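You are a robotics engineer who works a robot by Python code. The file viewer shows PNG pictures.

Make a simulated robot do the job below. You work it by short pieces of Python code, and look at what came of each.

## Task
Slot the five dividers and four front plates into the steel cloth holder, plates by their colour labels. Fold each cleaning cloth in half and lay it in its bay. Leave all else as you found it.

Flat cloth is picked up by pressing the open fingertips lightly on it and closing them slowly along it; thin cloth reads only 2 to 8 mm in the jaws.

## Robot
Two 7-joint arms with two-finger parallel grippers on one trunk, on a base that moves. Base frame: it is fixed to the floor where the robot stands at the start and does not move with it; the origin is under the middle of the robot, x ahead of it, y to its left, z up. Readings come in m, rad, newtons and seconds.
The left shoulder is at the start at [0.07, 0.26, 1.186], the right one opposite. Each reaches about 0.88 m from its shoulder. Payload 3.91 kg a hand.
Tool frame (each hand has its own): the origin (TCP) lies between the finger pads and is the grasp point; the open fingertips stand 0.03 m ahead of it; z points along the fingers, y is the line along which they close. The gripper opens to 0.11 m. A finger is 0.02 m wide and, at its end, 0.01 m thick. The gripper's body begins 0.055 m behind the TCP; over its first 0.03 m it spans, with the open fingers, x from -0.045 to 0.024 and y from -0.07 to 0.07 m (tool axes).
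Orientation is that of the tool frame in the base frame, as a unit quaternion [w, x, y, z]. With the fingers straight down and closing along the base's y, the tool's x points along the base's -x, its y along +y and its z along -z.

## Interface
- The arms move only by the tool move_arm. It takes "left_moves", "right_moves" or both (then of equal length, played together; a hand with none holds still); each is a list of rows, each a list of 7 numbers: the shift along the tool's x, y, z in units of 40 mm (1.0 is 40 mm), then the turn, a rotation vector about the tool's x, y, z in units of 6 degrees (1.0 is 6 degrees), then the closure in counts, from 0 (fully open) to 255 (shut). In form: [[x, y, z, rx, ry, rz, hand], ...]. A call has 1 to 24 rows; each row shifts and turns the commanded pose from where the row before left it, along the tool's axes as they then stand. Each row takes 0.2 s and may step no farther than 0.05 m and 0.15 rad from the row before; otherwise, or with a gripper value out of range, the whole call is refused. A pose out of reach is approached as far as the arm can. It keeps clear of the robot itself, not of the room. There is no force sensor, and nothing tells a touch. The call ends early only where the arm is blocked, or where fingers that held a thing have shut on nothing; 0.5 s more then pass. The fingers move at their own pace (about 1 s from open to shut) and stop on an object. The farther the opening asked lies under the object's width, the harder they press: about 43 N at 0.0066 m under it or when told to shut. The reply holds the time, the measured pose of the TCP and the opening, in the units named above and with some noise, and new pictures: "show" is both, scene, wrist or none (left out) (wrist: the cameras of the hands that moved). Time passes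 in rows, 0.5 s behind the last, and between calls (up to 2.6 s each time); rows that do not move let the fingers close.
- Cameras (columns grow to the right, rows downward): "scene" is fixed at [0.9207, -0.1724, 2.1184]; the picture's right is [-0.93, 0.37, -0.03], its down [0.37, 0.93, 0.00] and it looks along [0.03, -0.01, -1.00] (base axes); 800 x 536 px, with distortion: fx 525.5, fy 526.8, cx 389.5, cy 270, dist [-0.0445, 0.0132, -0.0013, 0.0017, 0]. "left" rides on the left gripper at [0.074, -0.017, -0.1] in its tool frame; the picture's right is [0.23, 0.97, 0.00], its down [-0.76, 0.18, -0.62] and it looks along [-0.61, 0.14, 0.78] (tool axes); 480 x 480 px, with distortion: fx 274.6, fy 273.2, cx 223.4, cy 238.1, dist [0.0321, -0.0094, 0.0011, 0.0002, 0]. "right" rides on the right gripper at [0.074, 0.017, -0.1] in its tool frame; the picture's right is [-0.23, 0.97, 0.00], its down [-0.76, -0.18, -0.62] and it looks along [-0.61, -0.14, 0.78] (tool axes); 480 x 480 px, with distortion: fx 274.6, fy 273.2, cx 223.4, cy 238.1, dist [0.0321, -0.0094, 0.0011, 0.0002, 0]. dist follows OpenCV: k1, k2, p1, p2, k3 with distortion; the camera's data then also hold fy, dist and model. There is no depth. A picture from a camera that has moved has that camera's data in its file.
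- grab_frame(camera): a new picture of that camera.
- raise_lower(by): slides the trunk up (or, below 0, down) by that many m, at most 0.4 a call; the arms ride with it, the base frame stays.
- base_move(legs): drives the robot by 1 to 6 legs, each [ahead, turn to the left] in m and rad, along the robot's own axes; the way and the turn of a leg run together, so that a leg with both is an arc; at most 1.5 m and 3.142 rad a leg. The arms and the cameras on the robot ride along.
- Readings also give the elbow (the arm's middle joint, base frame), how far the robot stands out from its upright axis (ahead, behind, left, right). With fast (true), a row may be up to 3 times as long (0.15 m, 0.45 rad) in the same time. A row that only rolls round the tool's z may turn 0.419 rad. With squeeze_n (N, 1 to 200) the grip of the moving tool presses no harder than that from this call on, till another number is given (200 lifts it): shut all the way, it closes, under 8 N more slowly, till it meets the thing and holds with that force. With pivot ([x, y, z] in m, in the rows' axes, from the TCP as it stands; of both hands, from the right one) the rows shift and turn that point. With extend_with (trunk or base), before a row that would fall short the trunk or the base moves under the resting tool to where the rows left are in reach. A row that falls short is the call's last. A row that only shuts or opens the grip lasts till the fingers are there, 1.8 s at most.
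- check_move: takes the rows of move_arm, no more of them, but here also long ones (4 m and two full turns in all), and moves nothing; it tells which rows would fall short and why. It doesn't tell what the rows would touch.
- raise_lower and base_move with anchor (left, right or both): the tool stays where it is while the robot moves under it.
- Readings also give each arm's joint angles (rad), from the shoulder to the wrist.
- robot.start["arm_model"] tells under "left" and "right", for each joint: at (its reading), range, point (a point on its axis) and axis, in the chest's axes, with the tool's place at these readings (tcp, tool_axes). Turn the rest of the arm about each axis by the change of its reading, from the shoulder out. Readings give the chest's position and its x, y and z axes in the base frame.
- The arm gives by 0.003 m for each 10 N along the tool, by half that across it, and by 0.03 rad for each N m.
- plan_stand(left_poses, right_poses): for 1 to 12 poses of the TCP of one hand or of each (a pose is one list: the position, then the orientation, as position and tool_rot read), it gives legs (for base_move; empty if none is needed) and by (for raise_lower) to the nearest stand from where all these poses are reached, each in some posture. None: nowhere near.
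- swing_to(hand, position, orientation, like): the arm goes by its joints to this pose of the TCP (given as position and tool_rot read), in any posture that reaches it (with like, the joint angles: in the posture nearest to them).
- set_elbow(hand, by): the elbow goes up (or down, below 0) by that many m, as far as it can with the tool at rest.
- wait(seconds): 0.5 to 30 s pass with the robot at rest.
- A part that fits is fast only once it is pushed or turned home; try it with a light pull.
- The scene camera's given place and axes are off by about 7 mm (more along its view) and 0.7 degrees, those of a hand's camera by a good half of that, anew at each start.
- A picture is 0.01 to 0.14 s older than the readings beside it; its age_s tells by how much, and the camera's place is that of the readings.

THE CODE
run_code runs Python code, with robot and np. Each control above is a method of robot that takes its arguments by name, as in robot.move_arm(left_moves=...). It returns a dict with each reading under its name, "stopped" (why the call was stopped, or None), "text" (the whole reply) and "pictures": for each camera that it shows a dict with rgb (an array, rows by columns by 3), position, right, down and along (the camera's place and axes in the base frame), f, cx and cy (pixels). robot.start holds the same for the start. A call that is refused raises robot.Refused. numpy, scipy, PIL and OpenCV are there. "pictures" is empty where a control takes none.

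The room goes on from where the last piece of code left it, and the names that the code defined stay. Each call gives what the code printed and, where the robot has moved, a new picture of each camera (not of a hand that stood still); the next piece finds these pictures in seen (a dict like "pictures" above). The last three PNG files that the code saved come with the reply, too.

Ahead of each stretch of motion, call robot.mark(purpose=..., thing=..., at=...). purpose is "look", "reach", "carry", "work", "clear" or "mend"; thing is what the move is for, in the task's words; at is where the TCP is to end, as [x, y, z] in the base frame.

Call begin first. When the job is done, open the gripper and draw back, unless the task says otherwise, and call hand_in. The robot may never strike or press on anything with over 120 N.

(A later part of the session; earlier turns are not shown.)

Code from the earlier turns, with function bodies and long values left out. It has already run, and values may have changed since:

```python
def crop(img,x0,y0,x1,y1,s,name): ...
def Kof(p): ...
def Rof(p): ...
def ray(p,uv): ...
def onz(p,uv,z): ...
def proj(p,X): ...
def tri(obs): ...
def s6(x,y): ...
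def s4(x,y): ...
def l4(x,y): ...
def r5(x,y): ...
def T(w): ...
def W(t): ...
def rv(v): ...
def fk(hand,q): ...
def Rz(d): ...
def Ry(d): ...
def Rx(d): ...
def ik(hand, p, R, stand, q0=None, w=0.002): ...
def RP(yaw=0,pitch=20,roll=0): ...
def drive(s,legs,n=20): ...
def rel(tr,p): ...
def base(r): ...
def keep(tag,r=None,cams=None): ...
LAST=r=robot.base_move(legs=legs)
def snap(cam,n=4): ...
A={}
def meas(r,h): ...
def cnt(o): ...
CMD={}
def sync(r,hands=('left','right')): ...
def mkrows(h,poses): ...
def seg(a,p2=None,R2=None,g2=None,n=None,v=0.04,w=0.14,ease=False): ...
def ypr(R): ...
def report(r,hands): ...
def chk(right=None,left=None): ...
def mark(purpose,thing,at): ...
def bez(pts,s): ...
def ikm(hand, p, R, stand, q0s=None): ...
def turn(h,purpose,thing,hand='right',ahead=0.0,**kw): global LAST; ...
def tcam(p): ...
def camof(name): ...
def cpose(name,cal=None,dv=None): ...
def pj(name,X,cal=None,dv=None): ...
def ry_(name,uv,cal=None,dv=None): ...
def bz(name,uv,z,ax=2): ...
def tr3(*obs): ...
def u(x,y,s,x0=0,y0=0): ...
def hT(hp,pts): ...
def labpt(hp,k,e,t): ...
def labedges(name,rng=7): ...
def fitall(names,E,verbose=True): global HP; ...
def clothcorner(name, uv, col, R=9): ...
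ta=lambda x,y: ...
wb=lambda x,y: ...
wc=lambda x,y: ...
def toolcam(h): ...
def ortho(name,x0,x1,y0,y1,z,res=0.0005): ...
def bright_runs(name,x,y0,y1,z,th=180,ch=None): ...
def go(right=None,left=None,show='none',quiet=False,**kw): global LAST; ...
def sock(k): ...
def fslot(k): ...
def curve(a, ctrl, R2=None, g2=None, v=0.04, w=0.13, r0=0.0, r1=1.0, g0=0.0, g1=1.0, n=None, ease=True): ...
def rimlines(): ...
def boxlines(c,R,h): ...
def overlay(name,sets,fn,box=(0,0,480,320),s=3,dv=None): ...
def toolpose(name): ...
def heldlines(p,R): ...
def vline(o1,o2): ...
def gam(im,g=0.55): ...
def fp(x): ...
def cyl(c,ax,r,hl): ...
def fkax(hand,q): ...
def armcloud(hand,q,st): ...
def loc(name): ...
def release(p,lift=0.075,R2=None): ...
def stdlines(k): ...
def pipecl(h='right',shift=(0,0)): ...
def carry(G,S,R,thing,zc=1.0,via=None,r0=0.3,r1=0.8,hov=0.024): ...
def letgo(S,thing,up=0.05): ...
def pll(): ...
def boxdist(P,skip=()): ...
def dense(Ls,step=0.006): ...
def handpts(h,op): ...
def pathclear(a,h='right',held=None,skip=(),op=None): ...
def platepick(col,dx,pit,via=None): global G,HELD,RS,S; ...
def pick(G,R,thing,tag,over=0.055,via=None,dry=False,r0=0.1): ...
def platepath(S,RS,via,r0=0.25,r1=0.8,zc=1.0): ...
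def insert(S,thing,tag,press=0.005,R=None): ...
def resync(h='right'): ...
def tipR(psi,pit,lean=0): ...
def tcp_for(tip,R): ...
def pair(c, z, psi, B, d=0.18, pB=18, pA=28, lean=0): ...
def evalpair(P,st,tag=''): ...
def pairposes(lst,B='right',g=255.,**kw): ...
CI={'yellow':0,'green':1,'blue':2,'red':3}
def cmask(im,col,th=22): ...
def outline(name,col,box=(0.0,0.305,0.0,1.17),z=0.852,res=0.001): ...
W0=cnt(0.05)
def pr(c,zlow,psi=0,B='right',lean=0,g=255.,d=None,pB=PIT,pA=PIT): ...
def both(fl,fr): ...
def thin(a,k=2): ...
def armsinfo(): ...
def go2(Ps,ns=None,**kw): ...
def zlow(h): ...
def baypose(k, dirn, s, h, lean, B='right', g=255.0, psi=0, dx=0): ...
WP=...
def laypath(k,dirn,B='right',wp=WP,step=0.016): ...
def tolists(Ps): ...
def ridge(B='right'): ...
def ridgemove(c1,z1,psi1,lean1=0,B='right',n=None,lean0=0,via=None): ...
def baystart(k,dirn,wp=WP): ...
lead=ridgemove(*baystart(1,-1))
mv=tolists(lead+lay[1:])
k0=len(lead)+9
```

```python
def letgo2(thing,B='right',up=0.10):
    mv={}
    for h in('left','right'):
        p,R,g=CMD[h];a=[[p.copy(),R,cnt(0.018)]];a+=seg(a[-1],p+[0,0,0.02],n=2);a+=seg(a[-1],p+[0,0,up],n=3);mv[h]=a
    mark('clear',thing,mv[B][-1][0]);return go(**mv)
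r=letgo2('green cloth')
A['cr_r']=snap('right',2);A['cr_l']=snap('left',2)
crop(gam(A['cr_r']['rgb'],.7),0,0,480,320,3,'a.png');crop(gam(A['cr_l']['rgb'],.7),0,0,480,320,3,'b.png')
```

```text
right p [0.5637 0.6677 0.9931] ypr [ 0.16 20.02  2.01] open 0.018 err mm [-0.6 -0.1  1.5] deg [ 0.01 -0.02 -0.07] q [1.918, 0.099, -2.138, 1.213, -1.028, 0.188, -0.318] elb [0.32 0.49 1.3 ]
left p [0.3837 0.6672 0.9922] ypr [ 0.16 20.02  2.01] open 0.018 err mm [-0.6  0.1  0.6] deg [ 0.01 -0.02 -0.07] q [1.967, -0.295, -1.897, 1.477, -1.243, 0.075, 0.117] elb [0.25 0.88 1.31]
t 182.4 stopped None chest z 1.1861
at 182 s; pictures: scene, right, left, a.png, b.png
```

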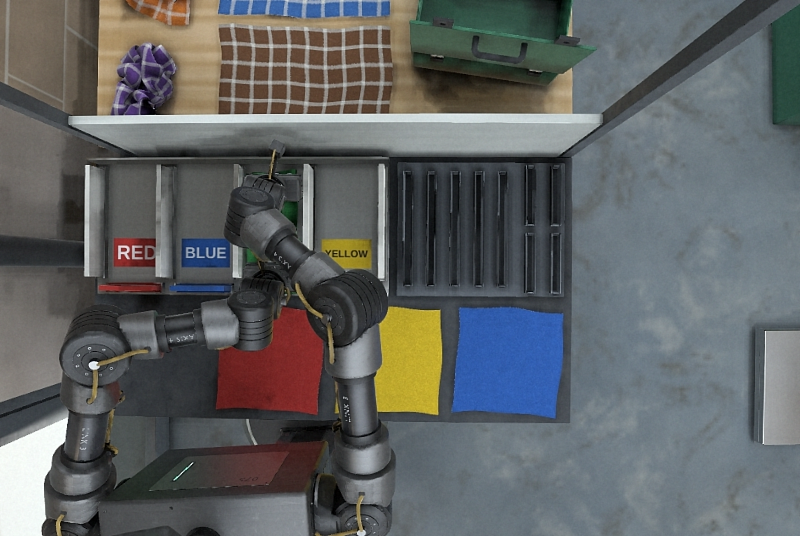

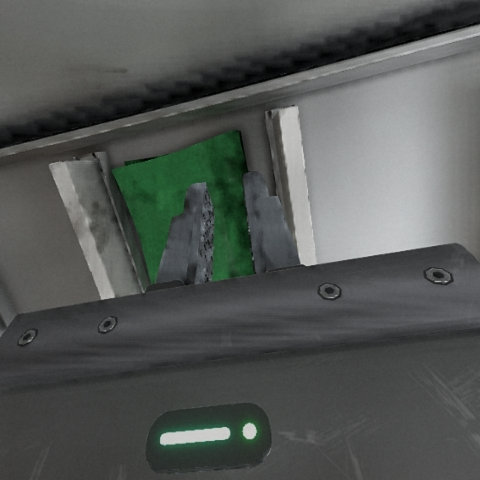

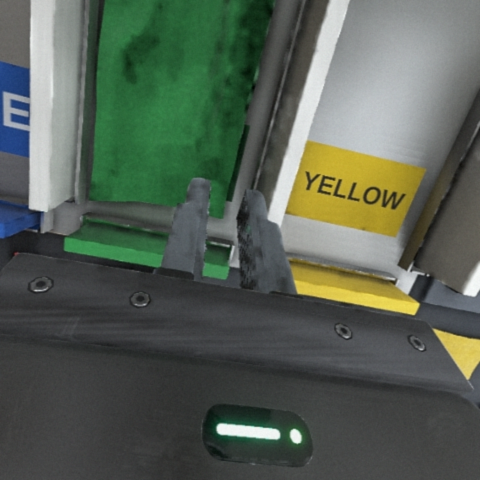

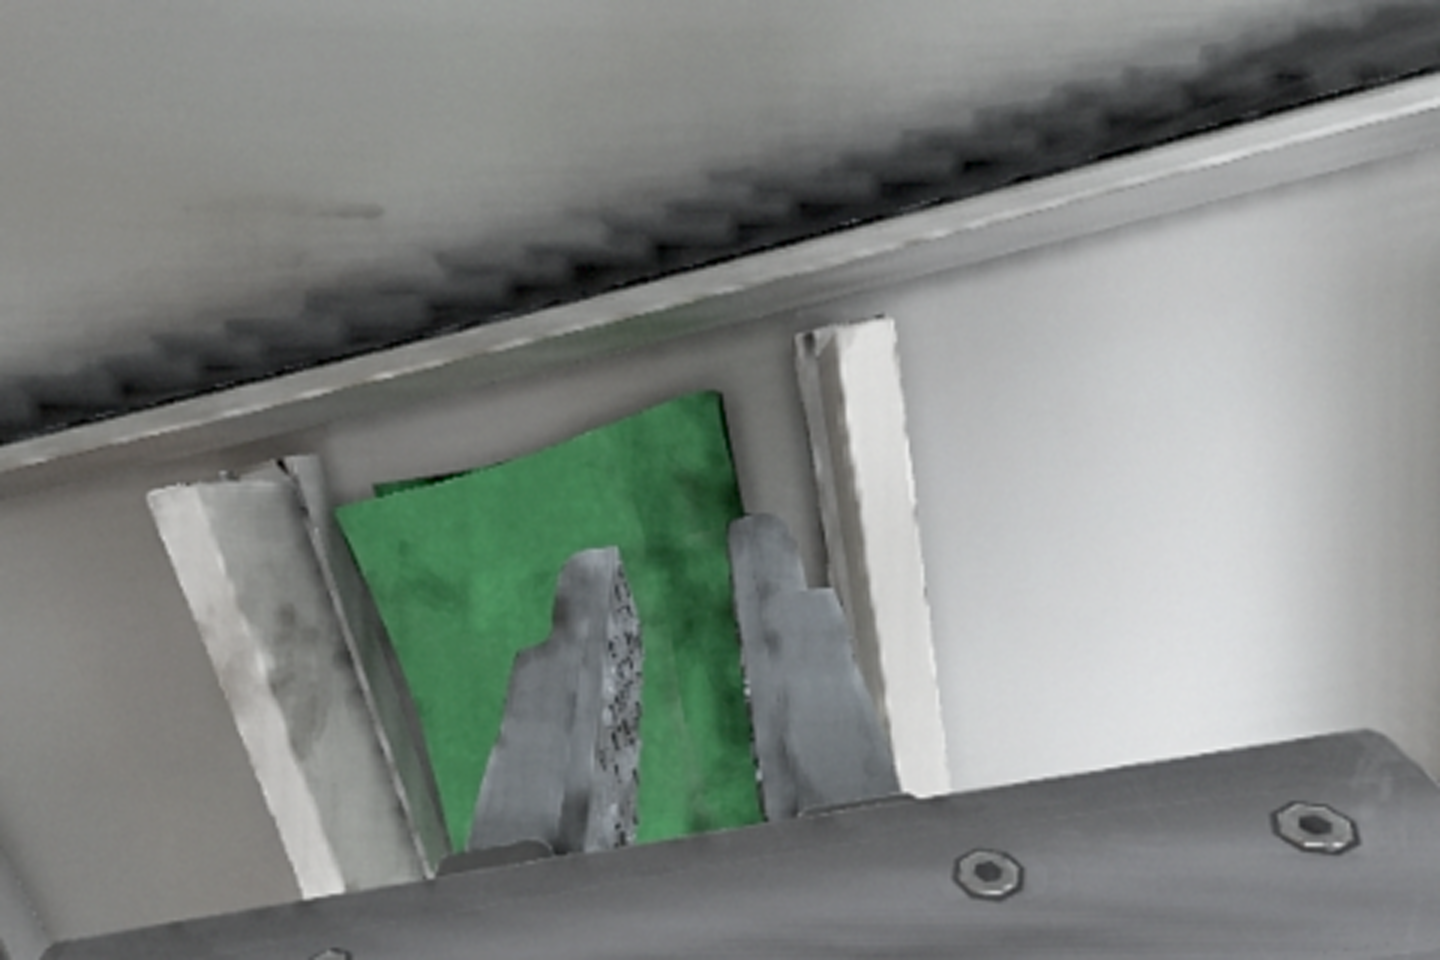

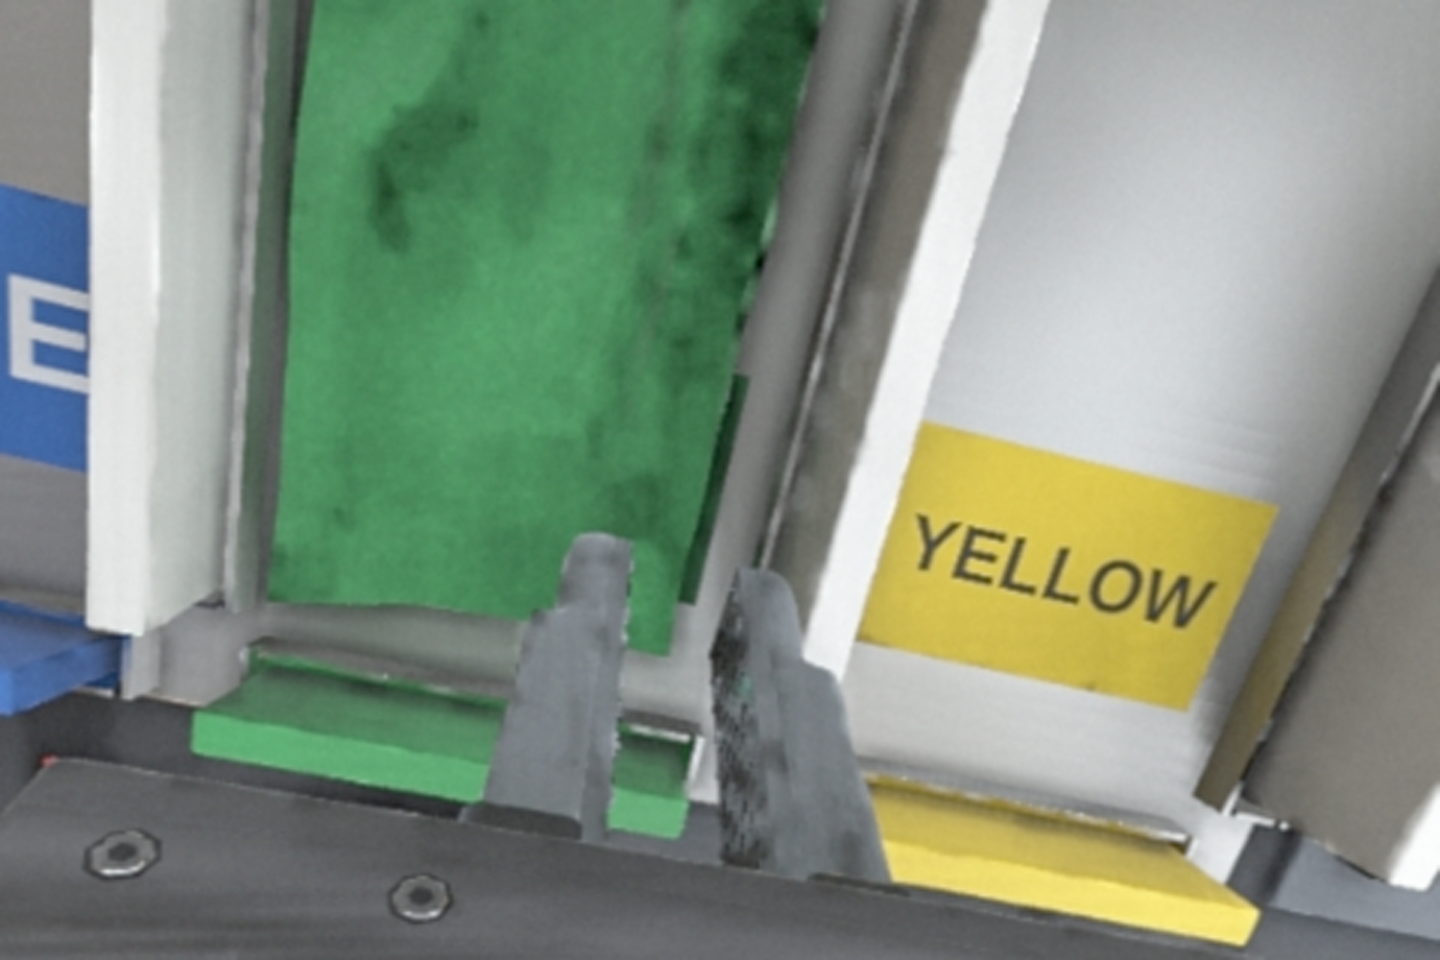

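```python
print('green fold back',bz('cr_r',u(718,392,3),0.857),'front',bz('cr_l',u(668,655,3),0.857),'free',bz('cr_r',[u(336,508,3),u(375,485,3)],0.856),bz('cr_l',u(268,600,3),0.857))
def basepred(b,ahead,h):
    e=drive((b[0],b[1],np.radians(b[2])),[[ahead,np.radians(h-b[2])]])[-1];return (e[0],e[1],h,b[3])
def before(P,b_new,b_now):
    # the pose now that a base move to b_new turns into P
    Rr=Rz(b_now[2]-b_new[2]);return {h:[np.array([b_now[0],b_now[1],0])+Rr@(v[0]-[b_new[0],b_new[1],0]),Rr@v[1],v[2]] for h,v in P.items()}
b0=base(LAST);b1=basepred(b0,-0.09,-44);print(b1)
cy=(0.153,0.4375-0.003)
Q=before(pr(cy,0.965,0,'left',g=W0),b1,b0);print({h:(v[0],ypr(v[1])) for h,v in Q.items()})
mv=both(lambda n:curve(CMD['left'],[(0.385,0.80,1.0),Q['left'][0]],Q['left'][1],W0,n=n),
        lambda n:curve(CMD['right'],[(0.50,0.56,1.0),(0.32,0.57,1.0),Q['right'][0]],Q['right'][1],W0,n=n))
print(len(mv['left']),min(np.linalg.norm(a_[0]-b_[0]) for a_,b_ in zip(mv['left'],mv['right'])),pathclear(mv['right']),pathclear(mv['left'],'left'))
chk(**mv)
for z in(0.85,1.05): evalpair({h:v[:2] for h,v in pr(cy,z,0,'left').items()},b1,'yellow %.2f'%z)
for h in(-24,-28,-32):
    b2=basepred(b1,0.095,h);print(b2)
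    for w in(WP[0],WP[4],WP[-1]): evalpair({h:v[:2] for h,v in baypose(0,1,*w,B='left').items()},b2,'  s%.2f'%w[0])
```

```text
green fold back [[0.6104 0.6607 0.857 ]] front [[0.3594 0.6561 0.857 ]] free [[0.6021 0.7844 0.856 ]
 [0.6063 0.7697 0.856 ]] [[0.3498 0.7797 0.857 ]]
(np.float64(-0.2191375975140526), np.float64(0.7532096389716635), -44, np.float64(1.1861))
{'left': (array([0.4039, 0.8575, 0.9966]), array([48.7744, 20.    ,  0.    ])), 'right': (array([0.2853, 0.7221, 0.9966]), array([48.7744, 20.    ,  0.    ]))}
10 0.15391065131009088 (0.0195, 'board', [0.56, 0.662, 0.992]) (0.0432, 'div1', [0.384, 0.671, 0.992])
every row is in reach
yellow 0.85 l [1.84, -0.06, -2.22, 1.61, -1.16, 0.01, 0.84] e0.000 m0.31 r [1.76, 0.15, -2.04, 2.18, -0.97, -0.41, -0.41] e0.000 m0.33 arms 0.002 chest 0.050 maxY 0.82 pipe 0.451
yellow 1.05 l [2.3, -0.05, -2.21, 1.67, -1.13, 0.43, 0.77] e0.000 m0.34 r [2.3, 0.23, -1.91, 2.24, -0.9, 0.12, -0.28] e0.000 m0.28 arms 0.007 chest 0.026 maxY 0.85 pipe 0.443
(np.float64(-0.14077727884434554), np.float64(0.7003549366464593), -24, np.float64(1.1861))
  s-0.04 l [1.94, -0.15, -2.27, 0.74, -0.89, 0.49, 0.03] e0.000 m0.24 r [2.21, -0.08, -2.15, 1.59, -1.1, 0.19, -0.43] e0.000 m0.32 arms 0.011 chest 0.027 maxY 0.88 pipe 0.388
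  s0.03 l [1.78, 0.08, -2.05, 1.03, -0.99, 0.1, -0.06] e0.000 m0.48 r [1.96, -0.18, -2.08, 1.55, -1.13, -0.01, -0.32] e0.000 m0.22 arms 0.021 chest 0.032 maxY 0.91 pipe 0.353
  s0.12 l [1.72, 0.18, -2.11, 1.18, -1.07, -0.02, -0.1] e0.000 m0.40 r [1.69, -0.24, -1.92, 1.42, -1.14, -0.17, -0.33] e0.000 m0.16 arms 0.022 chest 0.042 maxY 0.92 pipe 0.321
(np.float64(-0.14252984398568339), np.float64(0.6975508480583503), -28, np.float64(1.1861))
  s-0.04 l [1.95, 0.01, -2.13, 0.89, -0.99, 0.33, 0.0] e0.000 m0.39 r [2.18, -0.16, -2.11, 1.48, -1.12, 0.2, -0.5] e0.000 m0.24 arms 0.014 chest 0.021 maxY 0.87 pipe 0.381
  s0.03 l [1.81, 0.2, -2.05, 1.17, -0.99, 0.04, -0.01] e0.000 m0.47 r [1.92, -0.26, -2.02, 1.43, -1.17, -0.01, -0.41] e0.000 m0.14 arms 0.018 chest 0.028 maxY 0.90 pipe 0.348
  s0.12 l [1.74, 0.3, -2.12, 1.29, -1.07, -0.06, -0.05] e0.000 m0.39 r [1.64, -0.32, -1.85, 1.29, -1.18, -0.18, -0.45] e0.000 m0.08 arms 0.020 chest 0.035 maxY 0.92 pipe 0.318
(np.float64(-0.14441298331056235), np.float64(0.6948283719482169), -32, np.float64(1.1861))
  s-0.04 l [1.97, 0.15, -2.1, 1.04, -1.02, 0.25, 0.04] e0.000 m0.45 r [2.14, -0.24, -2.06, 1.37, -1.15, 0.21, -0.58] e0.000 m0.16 arms 0.016 chest 0.015 maxY 0.87 pipe 0.379
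  s0.03 l [1.83, 0.33, -2.06, 1.29, -1.0, -0.0, 0.03] e0.000 m0.46 r [1.87, -0.33, -1.96, 1.31, -1.22, -0.02, -0.52] e0.000 m0.07 arms 0.016 chest 0.025 maxY 0.90 pipe 0.347
  s0.12 l [1.76, 0.42, -2.13, 1.4, -1.08, -0.1, -0.01] e0.000 m0.39 r [1.58, -0.4, -1.77, 1.16, -1.23, -0.22, -0.59] e0.000 m0.00 arms 0.018 chest 0.026 maxY 0.91 pipe 0.316
at 182 s; pictures: scene
```

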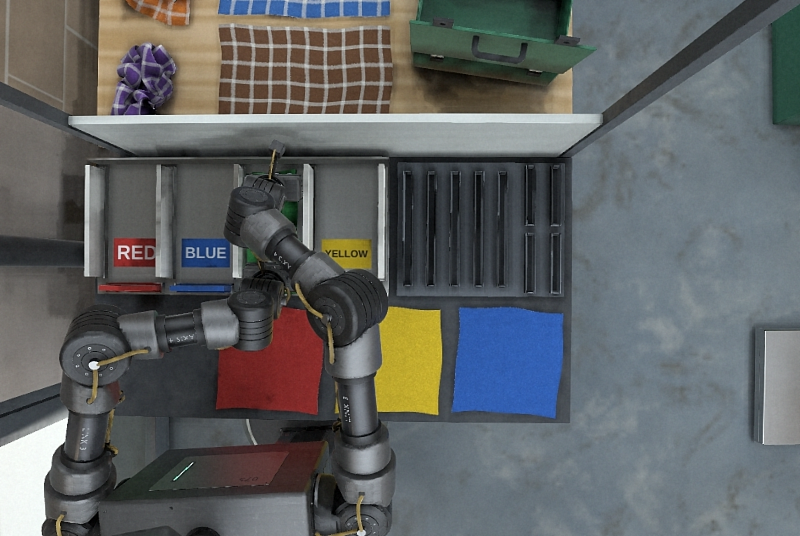

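```python
mark('reach','yellow cloth',mv['left'][-1][0])
r=go(**mv)
A['cs_s']=snap('scene',3)
r=turn(-44,'reach','yellow cloth',hand='left',ahead=-0.09)
PSI=1.1;cy=(0.153,0.434)
H=pr(cy,0.885,PSI,'left',g=W0)
mv=both(lambda n:curve(CMD['left'],[H['left'][0]+[0,0,0.04],H['left'][0]],H['left'][1],W0,n=n,v=0.03),lambda n:curve(CMD['right'],[H['right'][0]+[0,0,0.04],H['right'][0]],H['right'][1],W0,n=n,v=0.03))
ex=[pr(cy,0.849,PSI,'left'),pr(cy,0.985,PSI,'left')]
chk(**{h:mv[h]+[e[h] for e in ex] for h in mv})
A['yh_r']=snap('right',2);A['yh_l']=snap('left',2)
crop(A['cs_s']['rgb'],80,150,400,310,4,'a.png')
```

```text
right p [0.2843 0.7215 0.9965] ypr [48.82 20.11  0.02] open 0.051 err mm [-1.  -0.6 -0.1] deg [ 0.09 -0.06  0.05] q [2.094, 0.173, -1.974, 2.271, -0.916, -0.126, -0.284] elb [0.29 0.46 1.36]
left p [0.4039 0.8573 0.9967] ypr [48.82 19.86 -0.  ] open 0.051 err mm [-0.1 -0.2  0.1] deg [-0.11  0.09  0.04] q [2.049, -0.01, -2.096, 1.677, -1.265, 0.19, 0.801] elb [0.26 0.99 1.35]
t 185.1 stopped None chest z 1.1855
base [ -0.2188   0.7539 -44.5453   1.1855] None []
left p [0.2351 0.4321 0.9963] ypr [-0.52 19.83  0.  ] open 0.051 err mm [0. 0. 0.] deg [0. 0. 0.] q [2.049, -0.009, -2.096, 1.681, -1.267, 0.188, 0.801] elb [0.24 0.63 1.35]
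right p [0.054  0.4331 0.9967] ypr [-0.43 20.07  0.12] open 0.051 err mm [0. 0. 0.] deg [0. 0. 0.] q [2.094, 0.176, -1.972, 2.271, -0.916, -0.124, -0.286] elb [-0.14  0.26  1.36]
t 187.9 stopped None chest z 1.1855
every row is in reach
at 188 s; pictures: scene, right, left, a.png
```

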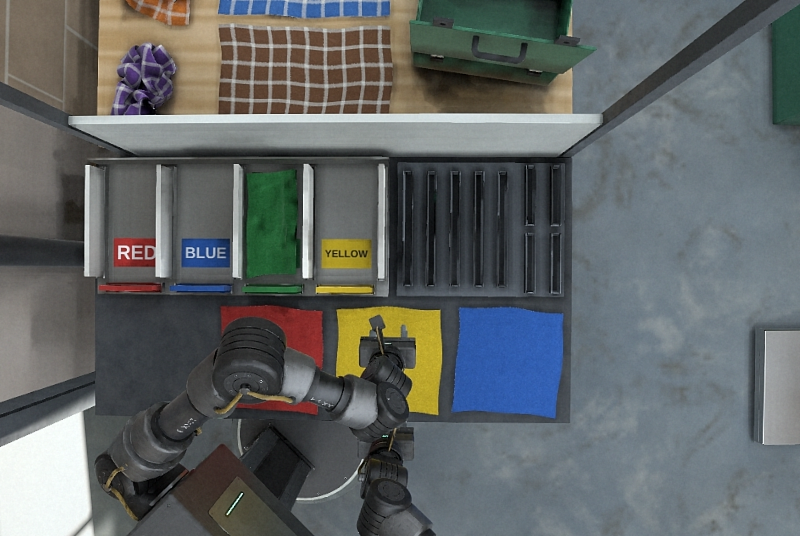

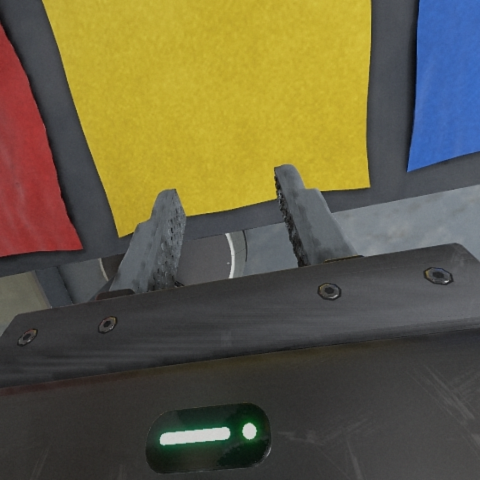

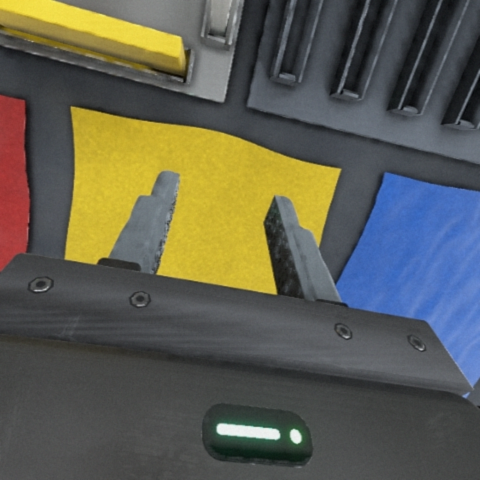

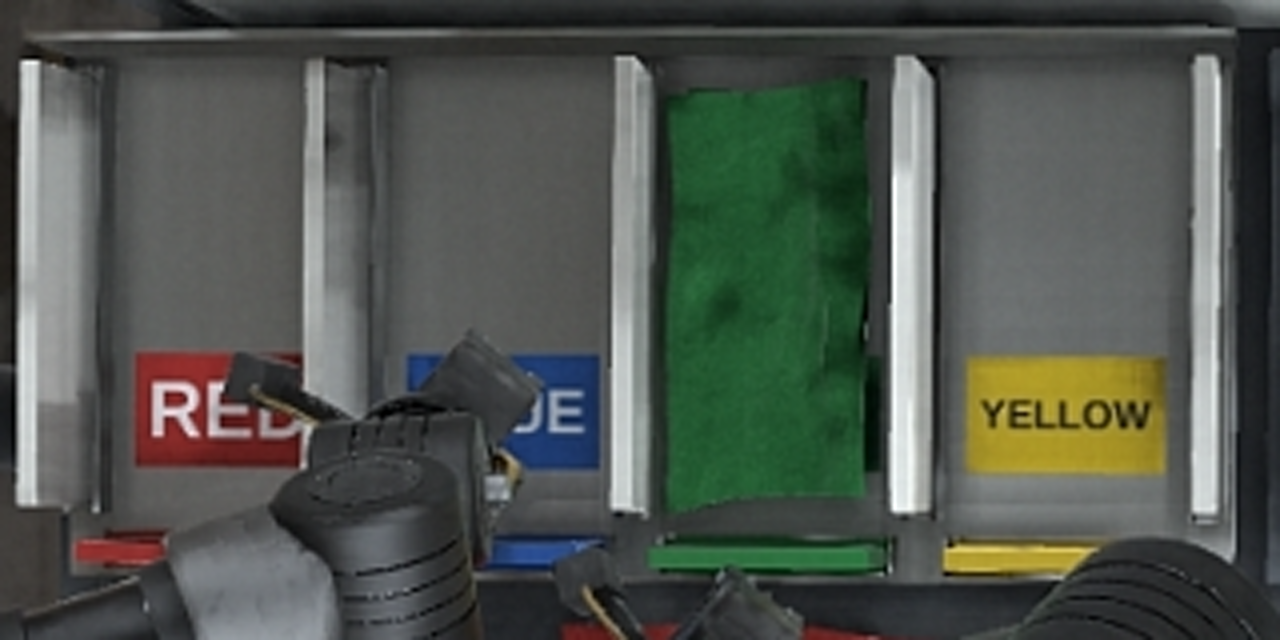

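```python
def corners(name,col,pts): return bz(name,[clothcorner(name,clothcorner(name,p,CI[col]),CI[col]) for p in pts],0.852)
cb=corners('yh_l','yellow',[(71,107),(341,169)]);cf=corners('yh_r','yellow',[(119,237),(370,187)]);print(cb,cf)
mid=(cb.mean(0)+cf.mean(0))/2;d_=cb.mean(0)-cf.mean(0);PSI=np.degrees(np.arctan2(d_[1],d_[0]))+1.2;cy=(mid[0],mid[1]-0.0035);print(cy,PSI)
def pinch(c,psi,B,thing,lead=None):
    mark('reach',thing,pr(c,0.851,psi,B)[B][0])
    H=pr(c,0.875,psi,B,g=W0);L_=pr(c,0.8485,psi,B,g=W0)
    mv=both(*[(lambda n,h=h:curve(CMD[h],(lead[h] if lead else [])+[H[h][0]+[0,0,0.04],H[h][0]],H[h][1],W0,n=n,v=0.03,r1=0.9,g1=0.8)) for h in('left','right')])
    for h in mv:
        mv[h]+=seg(mv[h][-1],*pr(c,0.859,psi,B,g=W0)[h],n=1);mv[h]+=seg(mv[h][-1],*L_[h],n=2)
        cl=pathclear(mv[h],h);assert cl[0]>0.012,cl
    t=robot.check_move(**{h+'_moves':mkrows(h,thin(v) if len(v)>24 else v) for h,v in mv.items()})['text'];assert 'every row' in t,t
    go(**mv);print(zlow('left'),zlow('right'))
    for h in mv: assert 0.8497<zlow(h)<0.853 and meas(LAST,h)[0][2]-CMD[h][0][2]>0.001
    mark('work',thing+' (pinch the centre line)',CMD[B][0])
    go2([pr(c,0.8485,psi,B,g=255.)],[9])
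pinch(cy,PSI,'left','yellow cloth')
A['yq_r']=snap('right',2);A['yq_l']=snap('left',2)
crop(gam(A['yq_l']['rgb'],.9),0,20,480,320,3,'a.png');crop(gam(A['yq_r']['rgb'],.9),0,0,480,320,3,'b.png')
```

```text
[[0.2777 0.5618 0.852 ]
 [0.2791 0.3129 0.852 ]] [[0.0269 0.5633 0.852 ]
 [0.0278 0.315  0.852 ]]
(np.float64(0.15288570136082863), np.float64(0.4347489344680175)) 0.7925074628973268
right p [0.057  0.4338 0.8829] ypr [ 0.82 20.35  0.11] open 0.0486 err mm [-0.6  0.4  2.8] deg [ 0.12 -0.35  0.03] q [1.813, 0.122, -2.11, 2.176, -0.867, -0.398, -0.433] elb [-0.1   0.24  1.26]
left p [0.2369 0.4356 0.8829] ypr [ 0.56 20.29  0.07] open 0.0496 err mm [-0.7 -0.3  2.8] deg [ 0.07 -0.29 -0.23] q [1.82, -0.044, -2.19, 1.618, -1.201, -0.01, 0.843] elb [0.25 0.6  1.26]
t 189.9 stopped None chest z 1.1858
0.8513 0.8513
right p [0.0568 0.4345 0.8831] ypr [ 0.65 20.28  0.05] open 0.0054 err mm [-0.8  1.   3. ] deg [ 0.05 -0.28 -0.14] q [1.813, 0.119, -2.108, 2.176, -0.873, -0.398, -0.422] elb [-0.1   0.25  1.26]
left p [0.2365 0.4358 0.8829] ypr [ 0.98 20.2   0.06] open 0.002 err mm [-1.1 -0.1  2.8] deg [ 0.06 -0.2   0.18] q [1.82, -0.044, -2.187, 1.614, -1.204, -0.007, 0.846] elb [0.25 0.6  1.26]
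t 198.3 stopped None chest z 1.1857
at 198 s; pictures: scene, right, left, a.png, b.png
```

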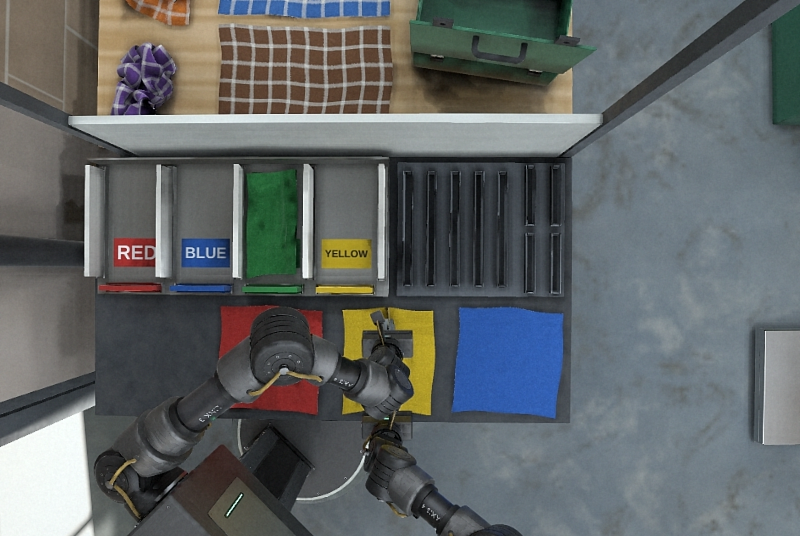

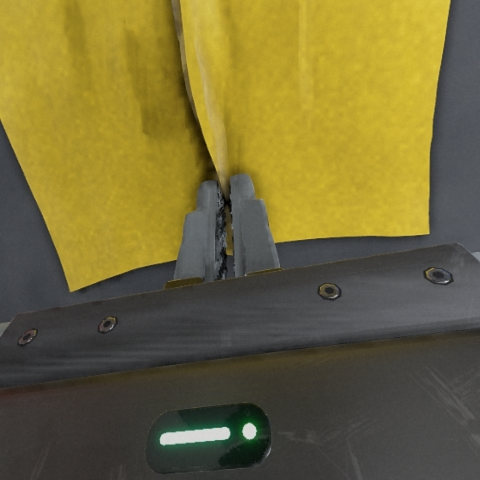

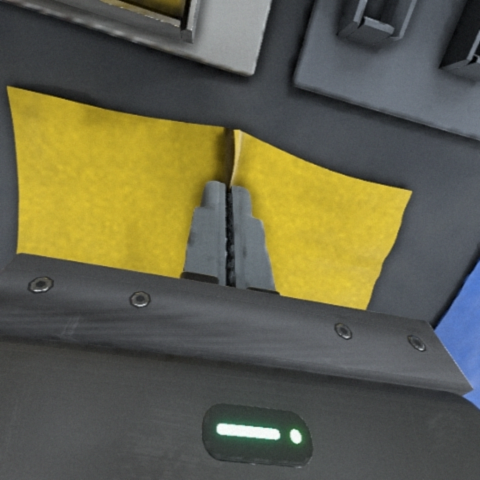

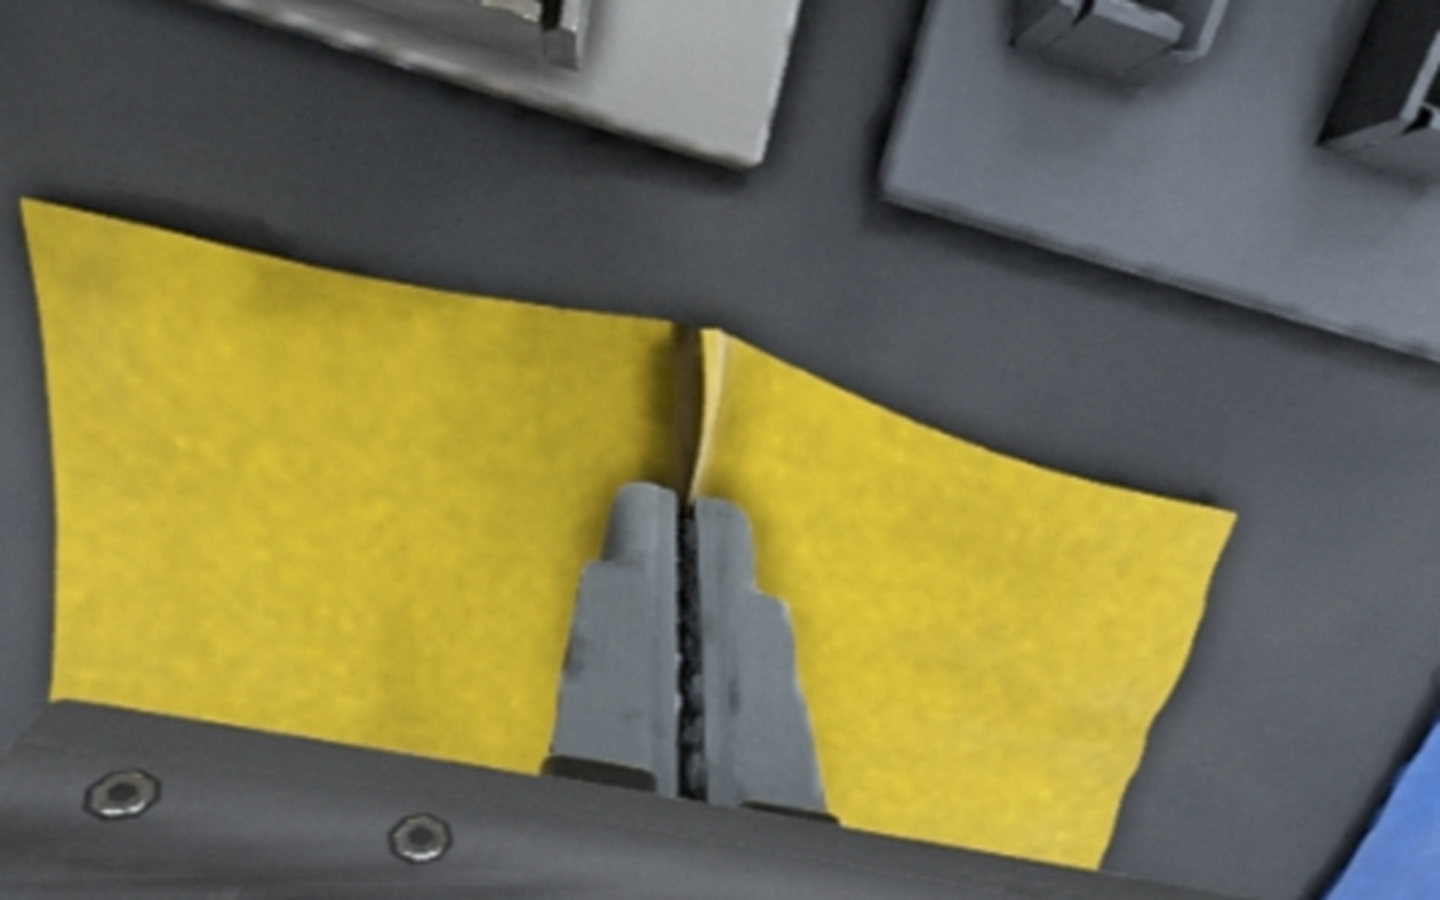

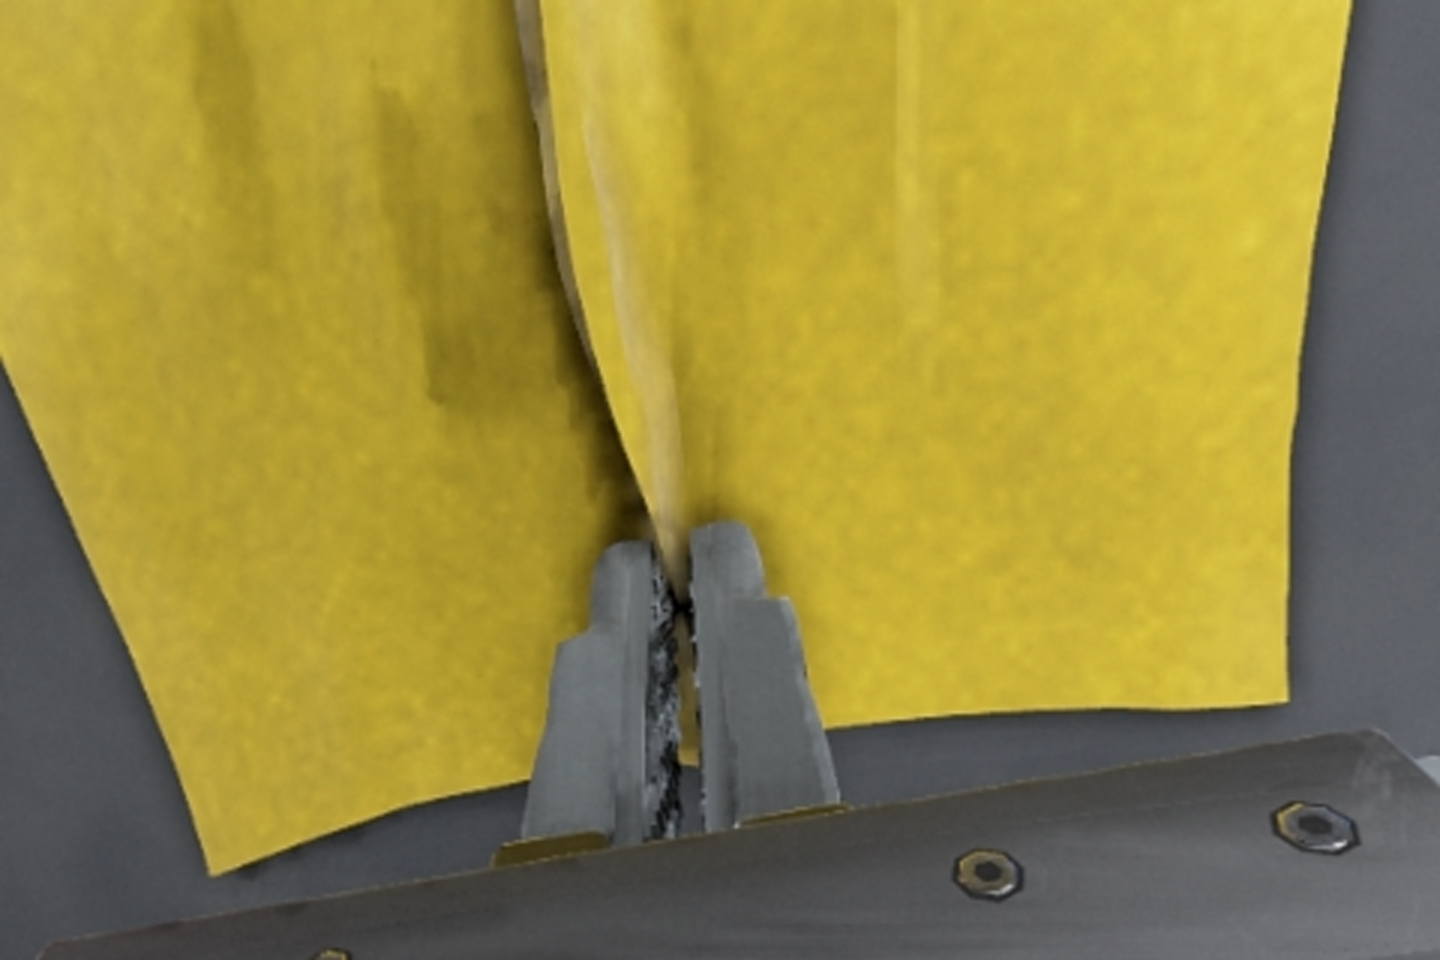

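```python
c1=bz('yq_l',[u(21,198,3,0,20),u(1236,514,3,0,20)],0.852);c2=bz('yq_r',[u(212,876,3),u(1289,701,3)],0.852)
print(c1[:,1]-0.4363,c2[:,1]-0.4340,c1[:,0],c2[:,0])
def lift(c,psi,B,thing,end,psi_end):
    Ps=[pr(c,z,psi,B) for z in(0.853,0.862,0.88,0.90,0.922,0.945,0.968)]
    c0=np.r_[c[:2],0.968];e=np.r_[end[:2],1.05];n=max(4,int(np.ceil(max(np.linalg.norm(e-c0)/0.022,abs(psi_end-psi)/4))))
    for i in range(1,n+1):
        t=i/n;t=t*(1.4-0.4*t);q=bez([c0,np.r_[c[:2],1.045],e],t);Ps.append(pr(q,q[2],psi+(psi_end-psi)*t*t,B))
    mv=tolists(Ps)
    t=robot.check_move(**{h+'_moves':mkrows(h,thin(v)) for h,v in mv.items()})['text'];assert 'every row' in t,t
    mark('work',thing+' (lift it into a fold)',mv[B][-1][0]);r=go(**mv)
    assert min(r['left_opening'],r['right_opening'])>0.001
lift(cy,PSI,'left','yellow cloth',(0.175,0.405),-5)
r=turn(-26,'carry','yellow cloth',hand='left',ahead=0.098)
def planlay(k,dirn,B,wp=WP):
    lead=ridgemove(*baystart(k,dirn,wp),B=B);lay=laypath(k,dirn,B,wp);mv=tolists(lead+lay[1:]);print(len(lead),len(lay),ridge(B))
    for h in mv: print(h,pathclear(mv[h],h,op=0.005),boxdist(mv[h][-1][0]+handpts(h,0.02)@mv[h][-1][1].T))
    chk(**{h:thin(v) for h,v in mv.items()});return mv
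WP2=WP.copy();WP2[-1,0]=0.127;WP2[-1,2]=1
mv=planlay(0,1,'left',WP2)
```

```text
[ 0.1101 -0.106 ] [ 0.1107 -0.1015] [0.276  0.2771] [0.0243 0.0261]
right p [0.0795 0.4128 1.0815] ypr [-5.06 19.91  0.06] open 0.002 err mm [-0.6 -0.5 -0.1] deg [ 0.06  0.08 -0.06] q [2.244, 0.218, -1.89, 2.126, -0.962, 0.145, -0.304] elb [-0.18  0.27  1.41]
left p [0.2585 0.3975 1.0824] ypr [-4.95 20.3  -0.21] open 0.002 err mm [-1.  -0.1  0.8] deg [-0.23 -0.28  0.05] q [2.208, -0.054, -2.157, 1.477, -1.234, 0.393, 0.541] elb [0.2  0.64 1.4 ]
t 201.4 stopped None chest z 1.1854
base [ -0.1389   0.6968 -25.8404   1.1854] None []
left p [0.4285 0.5127 1.0829] ypr [13.56 20.26 -0.18] open 0.002 err mm [0. 0. 0.] deg [0. 0. 0.] q [2.206, -0.054, -2.157, 1.475, -1.234, 0.393, 0.538] elb [0.3  0.72 1.4 ]
right p [0.2537 0.4698 1.0821] ypr [13.62 19.83  0.18] open 0.002 err mm [0. 0. 0.] deg [0. 0. 0.] q [2.244, 0.22, -1.89, 2.128, -0.963, 0.145, -0.302] elb [0.06 0.25 1.41]
t 203.7 stopped None chest z 1.1854
6 18 (array([0.3462, 0.4925, 1.0509]), np.float64(13.728979084775117), np.float64(0.18014250771772633))
left (0.0122, 'div1', [0.565, 0.572, 0.893]) (0.006, 'div1')
right (0.0142, 'div1', [0.385, 0.587, 0.892]) (0.0067, 'div1')
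every row is in reach
at 204 s; pictures: scene, right, left
```

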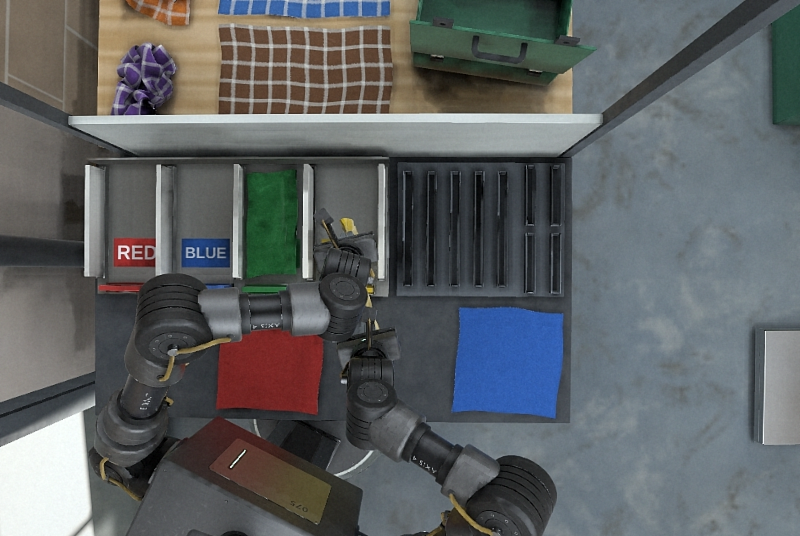

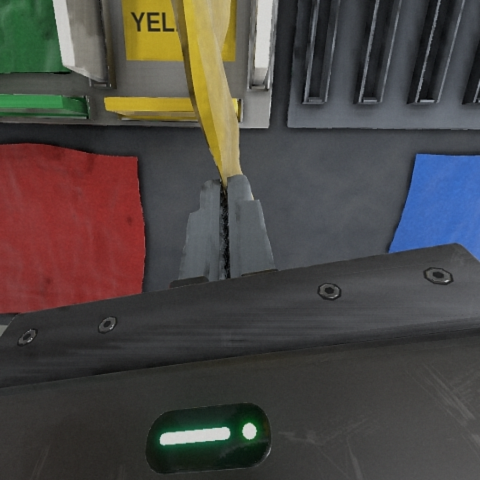

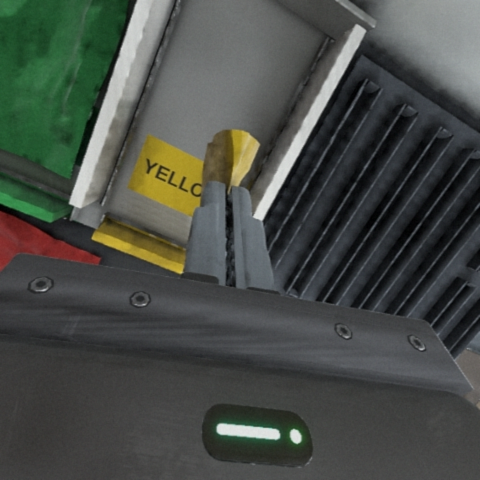

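```python
mv=planlay(0,1,'left',WP)
mark('carry','yellow cloth',mv['left'][-1][0])
r=go(**mv)
A['yo_r']=snap('right',2);A['yo_l']=snap('left',2)
crop(gam(A['yo_l']['rgb'],.8),0,0,480,320,3,'a.png');crop(gam(A['yo_r']['rgb'],.8),0,0,480,320,3,'b.png')
```

```text
6 18 (array([0.3462, 0.4925, 1.0509]), np.float64(13.728979084775117), np.float64(0.18014250771772633))
left (0.0115, 'div1', [0.565, 0.584, 0.892]) (0.0084, 'div1')
right (0.0145, 'div1', [0.385, 0.568, 0.893]) (0.0091, 'div1')
every row is in reach
right p [0.3858 0.5839 0.8919] ypr [ 0.14 20.01 -1.92] open 0.002 err mm [1.2 0.4 0.3] deg [ 0.08 -0.01 -0.09] q [1.749, -0.304, -1.998, 1.4, -1.052, -0.098, -0.302] elb [0.19 0.41 1.24]
left p [0.5651 0.5858 0.8913] ypr [ 0.19 19.96 -2.03] open 0.002 err mm [ 0.6  1.5 -0.3] deg [-0.03  0.04 -0.04] q [1.772, 0.222, -2.215, 1.279, -0.997, 0.005, -0.012] elb [0.4  0.79 1.24]
t 210.1 stopped None chest z 1.1857
at 210 s; pictures: scene, right, left, a.png, b.png
```

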